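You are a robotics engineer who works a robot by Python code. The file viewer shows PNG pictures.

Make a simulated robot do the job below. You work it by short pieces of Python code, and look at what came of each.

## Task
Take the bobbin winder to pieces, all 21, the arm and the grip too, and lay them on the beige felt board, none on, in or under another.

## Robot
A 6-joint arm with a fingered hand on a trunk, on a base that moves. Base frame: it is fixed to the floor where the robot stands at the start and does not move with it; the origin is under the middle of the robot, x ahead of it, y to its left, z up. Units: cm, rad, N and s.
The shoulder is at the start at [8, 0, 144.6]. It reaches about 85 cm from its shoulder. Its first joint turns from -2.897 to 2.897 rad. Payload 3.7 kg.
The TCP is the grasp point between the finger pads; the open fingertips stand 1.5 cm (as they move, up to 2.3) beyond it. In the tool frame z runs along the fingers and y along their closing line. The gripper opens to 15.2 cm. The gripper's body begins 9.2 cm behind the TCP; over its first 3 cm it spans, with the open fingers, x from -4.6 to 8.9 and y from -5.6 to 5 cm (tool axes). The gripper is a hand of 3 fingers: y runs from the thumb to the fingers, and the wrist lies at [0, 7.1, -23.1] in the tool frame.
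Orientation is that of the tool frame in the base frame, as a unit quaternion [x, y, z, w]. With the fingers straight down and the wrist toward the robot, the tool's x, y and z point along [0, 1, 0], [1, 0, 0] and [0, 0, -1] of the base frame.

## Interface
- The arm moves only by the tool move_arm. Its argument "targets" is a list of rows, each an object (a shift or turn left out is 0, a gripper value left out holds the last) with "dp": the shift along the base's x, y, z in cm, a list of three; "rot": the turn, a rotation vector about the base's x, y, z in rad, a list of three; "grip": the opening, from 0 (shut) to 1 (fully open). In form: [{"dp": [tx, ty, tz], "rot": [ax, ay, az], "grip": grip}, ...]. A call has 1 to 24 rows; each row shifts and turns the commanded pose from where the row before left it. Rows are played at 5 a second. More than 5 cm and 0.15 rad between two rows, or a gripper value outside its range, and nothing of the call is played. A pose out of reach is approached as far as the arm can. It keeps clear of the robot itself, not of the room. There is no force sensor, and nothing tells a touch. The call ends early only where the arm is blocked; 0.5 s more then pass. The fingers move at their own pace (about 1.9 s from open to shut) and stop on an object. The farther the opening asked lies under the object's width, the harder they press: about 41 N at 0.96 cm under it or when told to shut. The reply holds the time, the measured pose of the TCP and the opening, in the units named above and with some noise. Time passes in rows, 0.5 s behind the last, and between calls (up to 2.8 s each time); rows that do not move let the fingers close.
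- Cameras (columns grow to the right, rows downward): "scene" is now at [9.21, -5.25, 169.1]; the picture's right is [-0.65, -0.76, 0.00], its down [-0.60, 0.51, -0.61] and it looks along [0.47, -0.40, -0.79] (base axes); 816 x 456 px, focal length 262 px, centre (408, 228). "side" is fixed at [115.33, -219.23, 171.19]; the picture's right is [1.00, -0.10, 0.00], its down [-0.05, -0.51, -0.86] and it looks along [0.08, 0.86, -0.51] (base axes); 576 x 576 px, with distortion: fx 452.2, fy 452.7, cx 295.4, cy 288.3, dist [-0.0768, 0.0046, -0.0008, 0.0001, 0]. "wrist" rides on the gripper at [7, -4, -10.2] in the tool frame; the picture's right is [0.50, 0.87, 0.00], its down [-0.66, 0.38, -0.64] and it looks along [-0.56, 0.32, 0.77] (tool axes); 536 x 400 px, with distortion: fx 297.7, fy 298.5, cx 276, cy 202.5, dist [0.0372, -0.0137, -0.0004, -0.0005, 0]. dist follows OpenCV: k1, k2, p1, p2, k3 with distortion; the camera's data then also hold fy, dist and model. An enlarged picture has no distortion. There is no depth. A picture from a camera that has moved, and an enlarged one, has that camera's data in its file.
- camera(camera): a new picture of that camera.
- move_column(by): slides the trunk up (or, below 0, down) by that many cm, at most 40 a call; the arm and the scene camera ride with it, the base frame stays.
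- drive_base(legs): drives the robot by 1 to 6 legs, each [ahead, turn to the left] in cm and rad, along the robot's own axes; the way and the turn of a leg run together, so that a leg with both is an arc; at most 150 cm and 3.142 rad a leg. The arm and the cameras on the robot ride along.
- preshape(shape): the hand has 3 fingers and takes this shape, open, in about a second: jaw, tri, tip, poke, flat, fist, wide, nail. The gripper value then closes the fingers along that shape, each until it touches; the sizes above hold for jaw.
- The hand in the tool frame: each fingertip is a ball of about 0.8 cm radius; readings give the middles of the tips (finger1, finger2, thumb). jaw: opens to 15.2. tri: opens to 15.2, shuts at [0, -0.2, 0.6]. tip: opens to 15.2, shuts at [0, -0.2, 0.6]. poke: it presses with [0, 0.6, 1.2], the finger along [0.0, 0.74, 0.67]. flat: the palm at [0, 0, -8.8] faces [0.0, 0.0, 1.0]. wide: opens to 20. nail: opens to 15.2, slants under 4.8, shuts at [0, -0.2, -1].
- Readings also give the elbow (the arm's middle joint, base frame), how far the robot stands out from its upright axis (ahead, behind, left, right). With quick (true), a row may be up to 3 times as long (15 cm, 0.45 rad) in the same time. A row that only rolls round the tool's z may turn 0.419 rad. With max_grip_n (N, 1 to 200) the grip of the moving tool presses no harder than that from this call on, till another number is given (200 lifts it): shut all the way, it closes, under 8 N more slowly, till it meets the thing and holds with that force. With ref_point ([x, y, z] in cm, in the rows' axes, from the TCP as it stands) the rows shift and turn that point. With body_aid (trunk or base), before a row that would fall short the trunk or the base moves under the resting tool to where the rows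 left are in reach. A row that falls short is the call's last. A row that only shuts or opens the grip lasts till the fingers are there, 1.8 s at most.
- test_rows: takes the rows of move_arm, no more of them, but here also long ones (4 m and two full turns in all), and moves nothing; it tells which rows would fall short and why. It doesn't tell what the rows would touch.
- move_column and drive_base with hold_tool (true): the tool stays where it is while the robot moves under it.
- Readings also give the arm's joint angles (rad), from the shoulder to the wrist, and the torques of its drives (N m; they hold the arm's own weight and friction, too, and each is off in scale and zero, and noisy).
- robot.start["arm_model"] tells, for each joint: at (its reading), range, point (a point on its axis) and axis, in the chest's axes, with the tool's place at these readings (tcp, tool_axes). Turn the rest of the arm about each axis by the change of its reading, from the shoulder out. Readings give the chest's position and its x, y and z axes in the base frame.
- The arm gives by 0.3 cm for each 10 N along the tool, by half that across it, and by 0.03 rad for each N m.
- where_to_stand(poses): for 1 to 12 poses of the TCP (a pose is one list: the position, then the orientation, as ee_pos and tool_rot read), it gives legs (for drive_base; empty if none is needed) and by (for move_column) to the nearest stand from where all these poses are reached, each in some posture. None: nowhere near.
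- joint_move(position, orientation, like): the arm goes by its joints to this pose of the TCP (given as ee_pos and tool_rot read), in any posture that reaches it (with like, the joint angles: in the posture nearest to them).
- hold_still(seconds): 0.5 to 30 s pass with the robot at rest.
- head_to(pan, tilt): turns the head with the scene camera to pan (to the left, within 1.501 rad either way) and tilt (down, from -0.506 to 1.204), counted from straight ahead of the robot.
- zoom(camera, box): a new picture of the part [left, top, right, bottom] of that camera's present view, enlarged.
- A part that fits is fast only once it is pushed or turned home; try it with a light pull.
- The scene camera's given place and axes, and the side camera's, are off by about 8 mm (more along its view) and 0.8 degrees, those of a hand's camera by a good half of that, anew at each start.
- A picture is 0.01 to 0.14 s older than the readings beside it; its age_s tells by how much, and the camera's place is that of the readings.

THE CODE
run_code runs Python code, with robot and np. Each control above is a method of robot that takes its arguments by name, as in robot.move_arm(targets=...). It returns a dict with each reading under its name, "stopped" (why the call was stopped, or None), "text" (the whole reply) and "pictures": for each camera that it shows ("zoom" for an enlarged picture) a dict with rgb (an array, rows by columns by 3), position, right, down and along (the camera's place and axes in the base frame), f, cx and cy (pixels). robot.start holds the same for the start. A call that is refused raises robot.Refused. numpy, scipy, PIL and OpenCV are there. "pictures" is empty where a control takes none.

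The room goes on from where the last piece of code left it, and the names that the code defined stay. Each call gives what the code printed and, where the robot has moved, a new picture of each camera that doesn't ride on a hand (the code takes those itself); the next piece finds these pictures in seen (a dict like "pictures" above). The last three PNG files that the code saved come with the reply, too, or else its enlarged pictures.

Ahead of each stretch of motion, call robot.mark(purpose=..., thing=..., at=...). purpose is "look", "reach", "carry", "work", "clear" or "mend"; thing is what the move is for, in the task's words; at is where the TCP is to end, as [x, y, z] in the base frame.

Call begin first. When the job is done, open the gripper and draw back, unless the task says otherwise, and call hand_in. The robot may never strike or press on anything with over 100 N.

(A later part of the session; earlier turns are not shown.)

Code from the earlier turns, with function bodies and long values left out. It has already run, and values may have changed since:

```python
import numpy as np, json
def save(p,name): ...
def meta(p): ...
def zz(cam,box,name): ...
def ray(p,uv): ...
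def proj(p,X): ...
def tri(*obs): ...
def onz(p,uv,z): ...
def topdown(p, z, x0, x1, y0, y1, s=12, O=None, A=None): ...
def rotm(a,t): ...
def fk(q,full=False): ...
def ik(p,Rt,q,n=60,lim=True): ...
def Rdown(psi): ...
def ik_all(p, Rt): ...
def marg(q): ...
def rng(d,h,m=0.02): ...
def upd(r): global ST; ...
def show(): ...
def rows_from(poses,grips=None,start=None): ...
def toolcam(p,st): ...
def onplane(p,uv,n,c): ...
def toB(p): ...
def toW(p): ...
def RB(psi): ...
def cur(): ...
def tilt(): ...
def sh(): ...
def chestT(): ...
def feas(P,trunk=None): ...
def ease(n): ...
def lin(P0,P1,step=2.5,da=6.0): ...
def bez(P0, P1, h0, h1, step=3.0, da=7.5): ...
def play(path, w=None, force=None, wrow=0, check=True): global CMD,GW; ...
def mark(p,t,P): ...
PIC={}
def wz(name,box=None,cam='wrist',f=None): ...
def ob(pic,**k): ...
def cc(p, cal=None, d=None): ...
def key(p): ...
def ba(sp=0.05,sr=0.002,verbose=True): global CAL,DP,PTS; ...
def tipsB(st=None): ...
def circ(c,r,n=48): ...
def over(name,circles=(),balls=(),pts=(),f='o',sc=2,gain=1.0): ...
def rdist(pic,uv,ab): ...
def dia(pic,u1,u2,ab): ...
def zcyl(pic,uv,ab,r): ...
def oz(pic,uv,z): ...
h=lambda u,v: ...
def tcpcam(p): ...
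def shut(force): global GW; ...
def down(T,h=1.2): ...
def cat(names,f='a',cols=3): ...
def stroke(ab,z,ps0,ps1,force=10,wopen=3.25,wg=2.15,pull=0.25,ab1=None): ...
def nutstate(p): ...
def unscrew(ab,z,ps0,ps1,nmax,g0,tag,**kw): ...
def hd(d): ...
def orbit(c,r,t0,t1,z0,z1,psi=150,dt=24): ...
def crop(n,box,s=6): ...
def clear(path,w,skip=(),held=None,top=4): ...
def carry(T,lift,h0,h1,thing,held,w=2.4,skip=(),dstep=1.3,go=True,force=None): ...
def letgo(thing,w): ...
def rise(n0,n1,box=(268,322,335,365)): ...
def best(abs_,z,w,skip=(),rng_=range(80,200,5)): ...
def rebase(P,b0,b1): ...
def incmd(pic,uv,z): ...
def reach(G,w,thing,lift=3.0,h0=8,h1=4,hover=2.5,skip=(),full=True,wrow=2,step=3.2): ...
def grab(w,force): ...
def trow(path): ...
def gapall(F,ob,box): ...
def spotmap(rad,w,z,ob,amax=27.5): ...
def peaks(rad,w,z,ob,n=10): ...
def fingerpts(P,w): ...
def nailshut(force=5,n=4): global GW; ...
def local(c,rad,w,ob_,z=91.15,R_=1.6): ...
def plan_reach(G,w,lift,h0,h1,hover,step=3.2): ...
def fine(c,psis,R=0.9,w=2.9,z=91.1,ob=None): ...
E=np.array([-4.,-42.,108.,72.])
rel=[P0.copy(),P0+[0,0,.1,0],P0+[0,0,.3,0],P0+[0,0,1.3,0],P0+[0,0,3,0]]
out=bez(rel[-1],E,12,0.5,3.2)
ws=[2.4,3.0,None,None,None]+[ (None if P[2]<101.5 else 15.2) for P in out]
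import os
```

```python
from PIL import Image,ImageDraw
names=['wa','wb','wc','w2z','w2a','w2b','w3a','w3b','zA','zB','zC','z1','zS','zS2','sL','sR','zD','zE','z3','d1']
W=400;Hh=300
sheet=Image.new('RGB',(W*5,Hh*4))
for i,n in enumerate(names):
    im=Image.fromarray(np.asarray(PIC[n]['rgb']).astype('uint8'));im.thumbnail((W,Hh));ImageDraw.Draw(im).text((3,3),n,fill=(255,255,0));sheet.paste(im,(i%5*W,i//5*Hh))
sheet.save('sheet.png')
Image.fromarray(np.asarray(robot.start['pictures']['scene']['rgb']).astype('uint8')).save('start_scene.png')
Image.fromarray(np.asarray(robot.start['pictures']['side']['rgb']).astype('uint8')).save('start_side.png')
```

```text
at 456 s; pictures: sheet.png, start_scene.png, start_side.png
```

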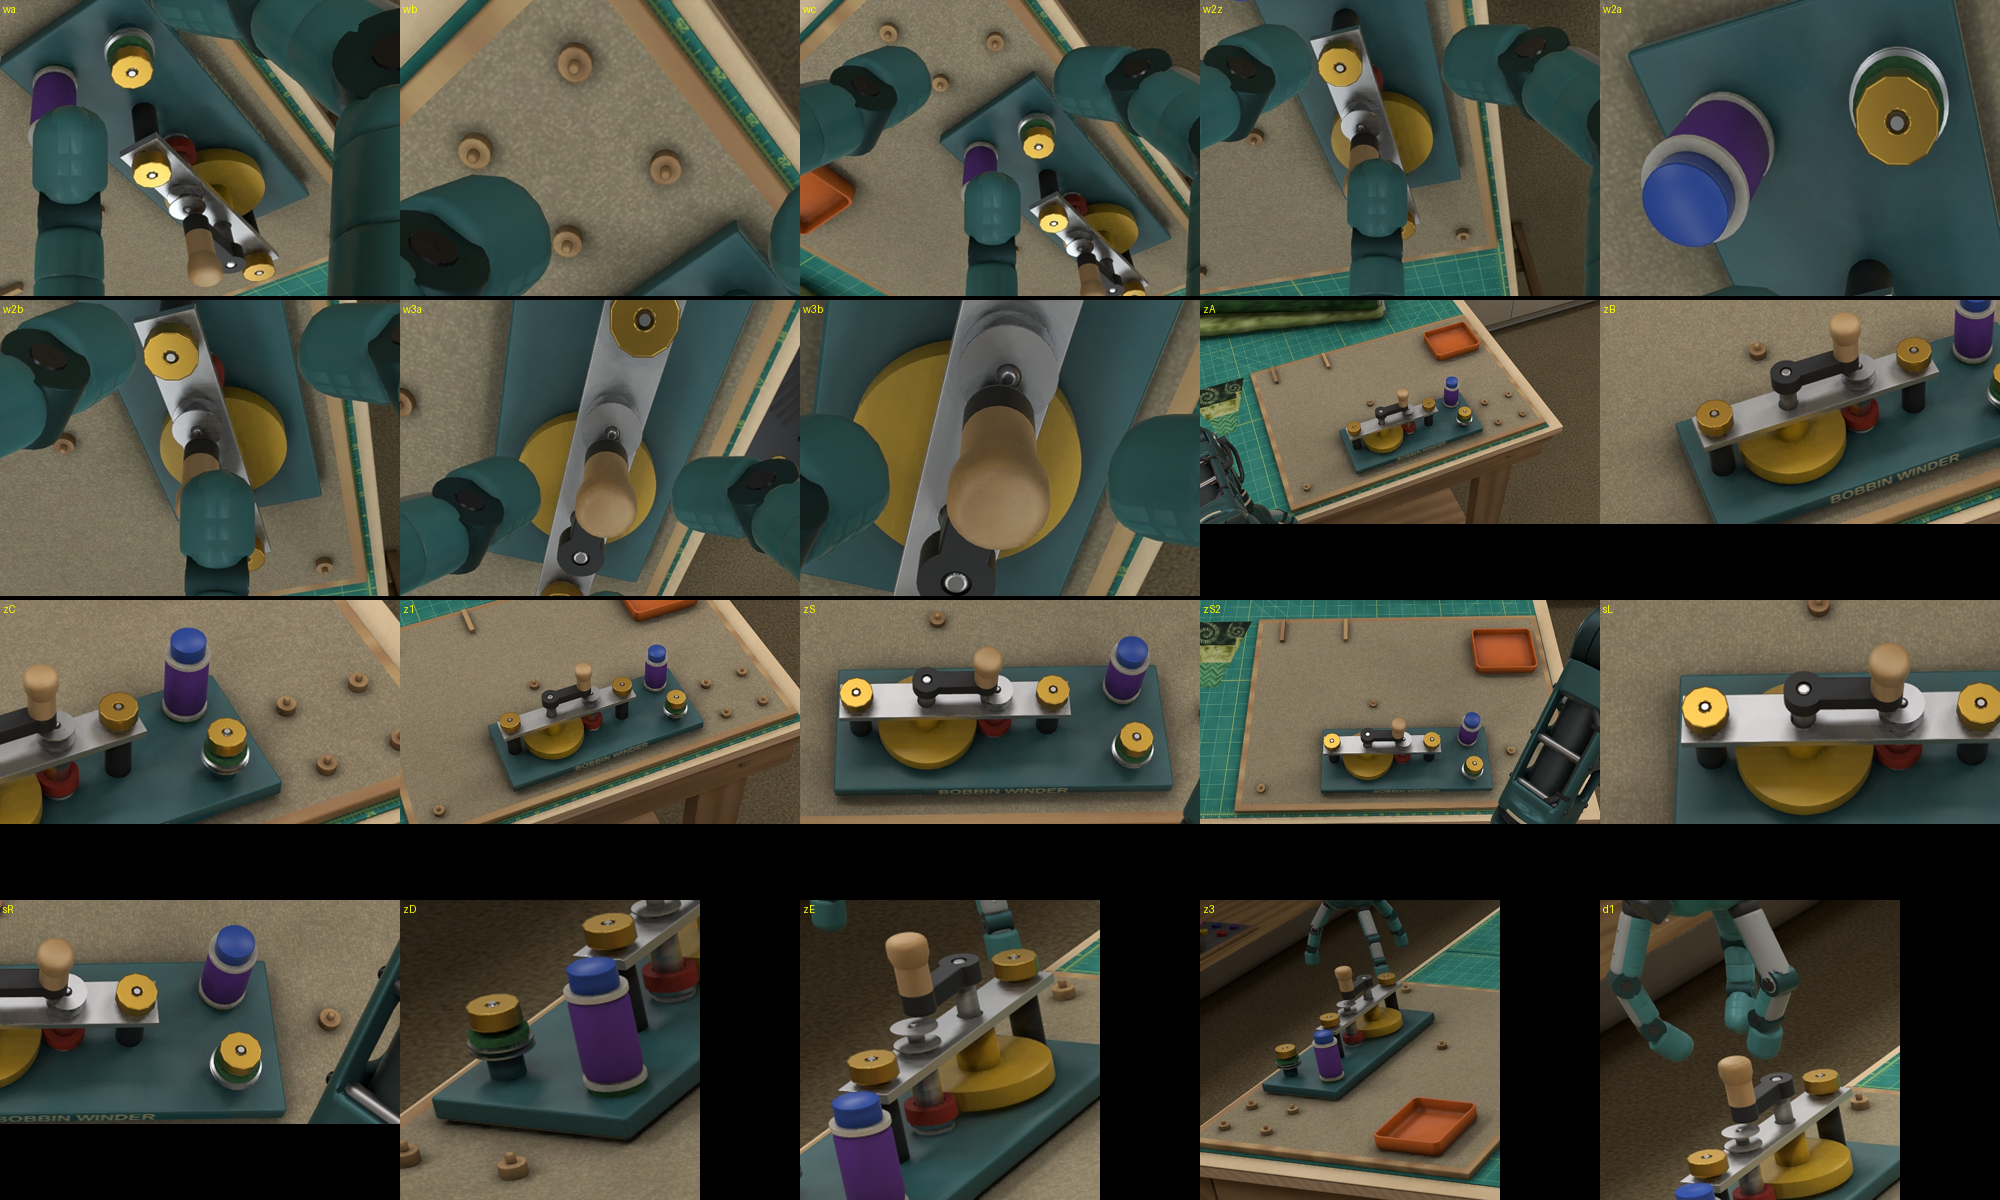

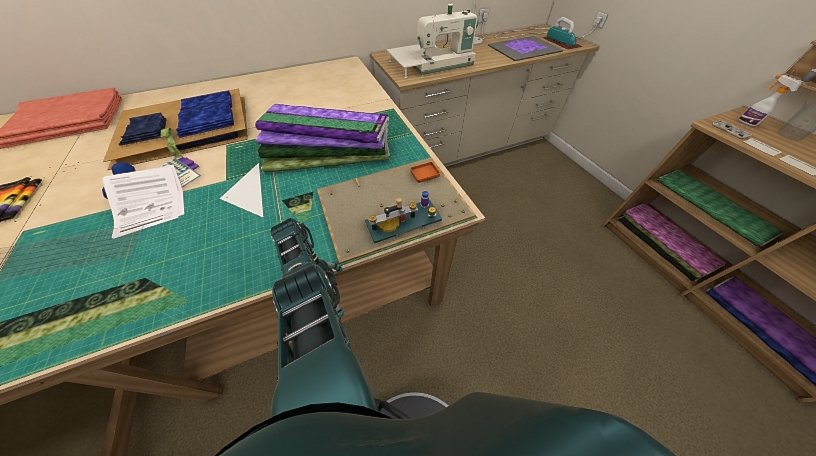

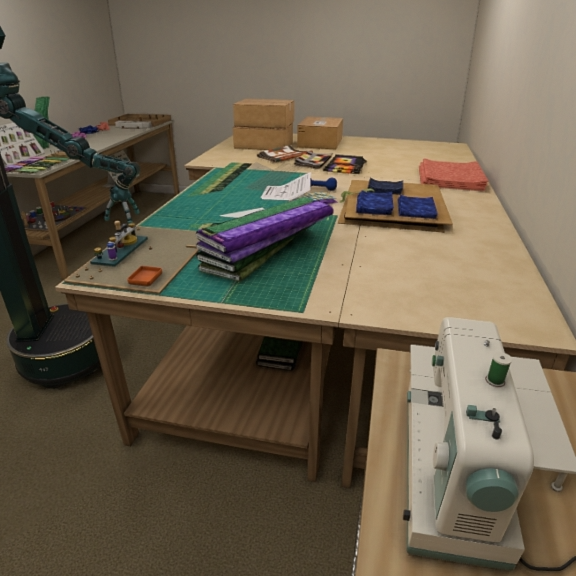

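```python
names=['h0z','h0s','h1z','h1s','h2z','h2s','h3s','h3z','y0z','y0s','y1z','y1s','y2z','y2s','v0z','v1z','v1s','v2z','v2s','br5s']
sheet=Image.new('RGB',(W*5,Hh*4))
for i,n in enumerate(names):
    im=Image.fromarray(np.asarray(PIC[n]['rgb']).astype('uint8'));im.thumbnail((W,Hh));ImageDraw.Draw(im).text((3,3),n,fill=(255,255,0));sheet.paste(im,(i%5*W,i//5*Hh))
sheet.save('sheet.png')
wz('fin7',[168,214,202,248],cam='side');wz('fin8',[328,218,368,252],cam='scene')
```

```text
at 456 s; pictures: sheet.png, fin7.png, fin8.png
```

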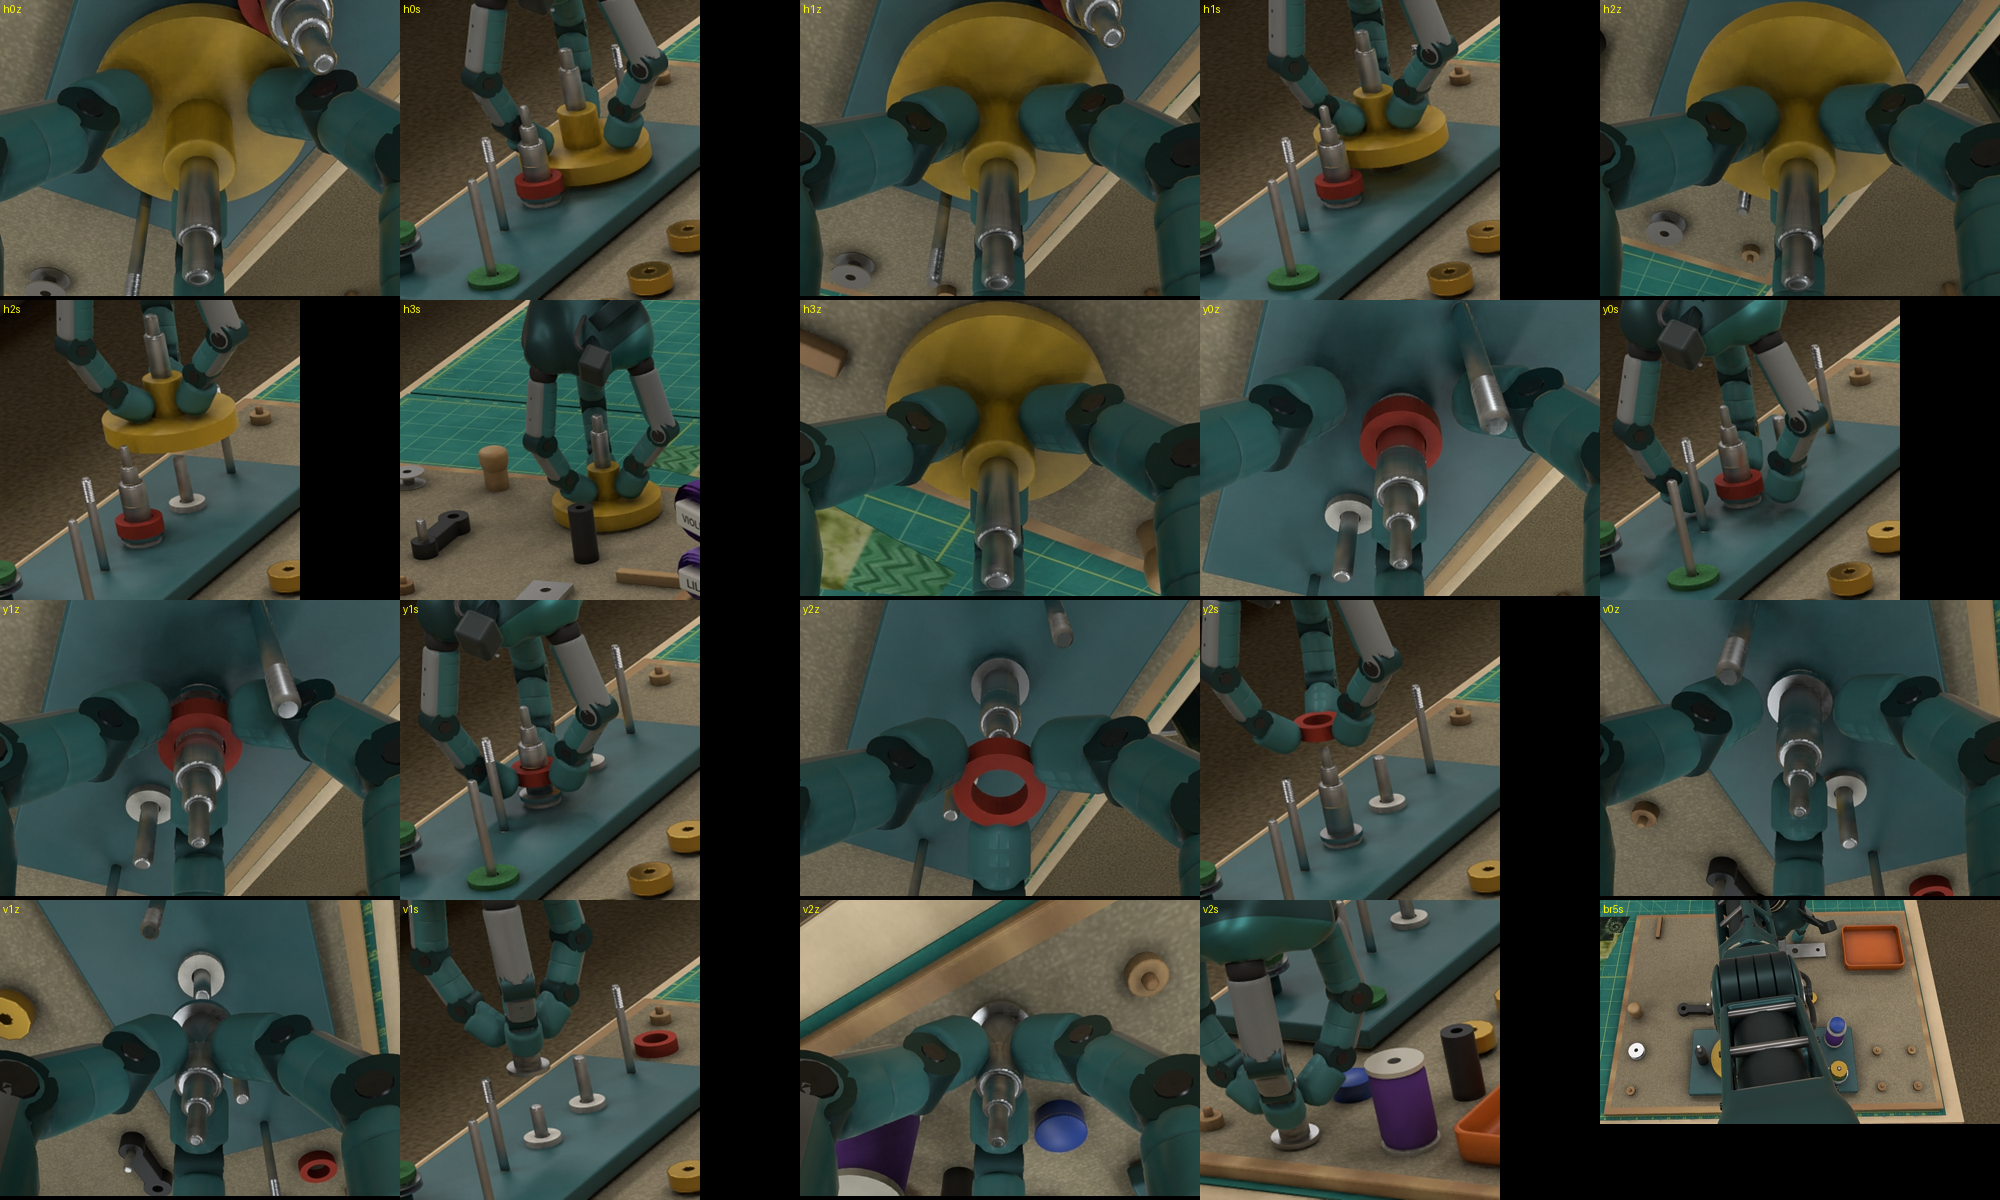

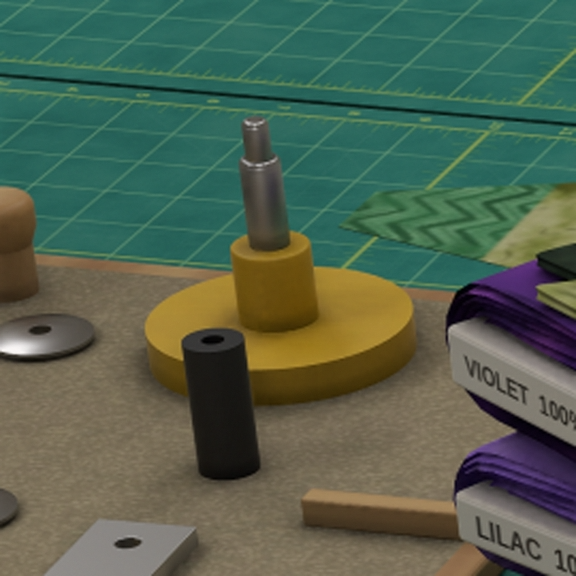

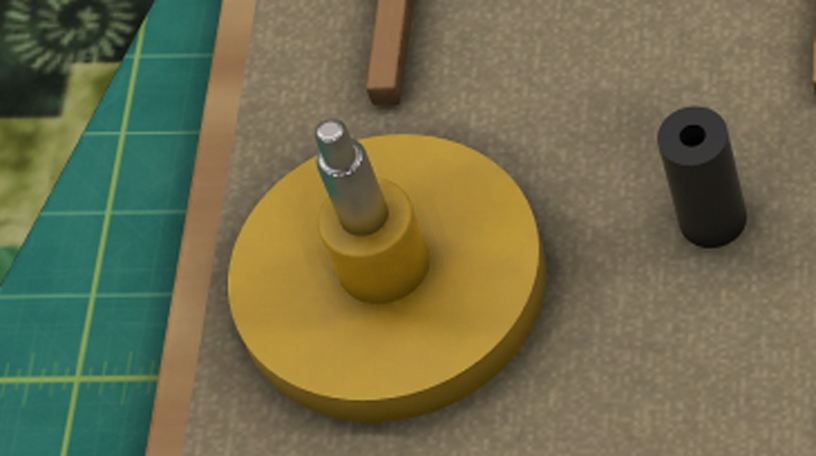

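Request:
hand_in()

```text
Handed in.
```

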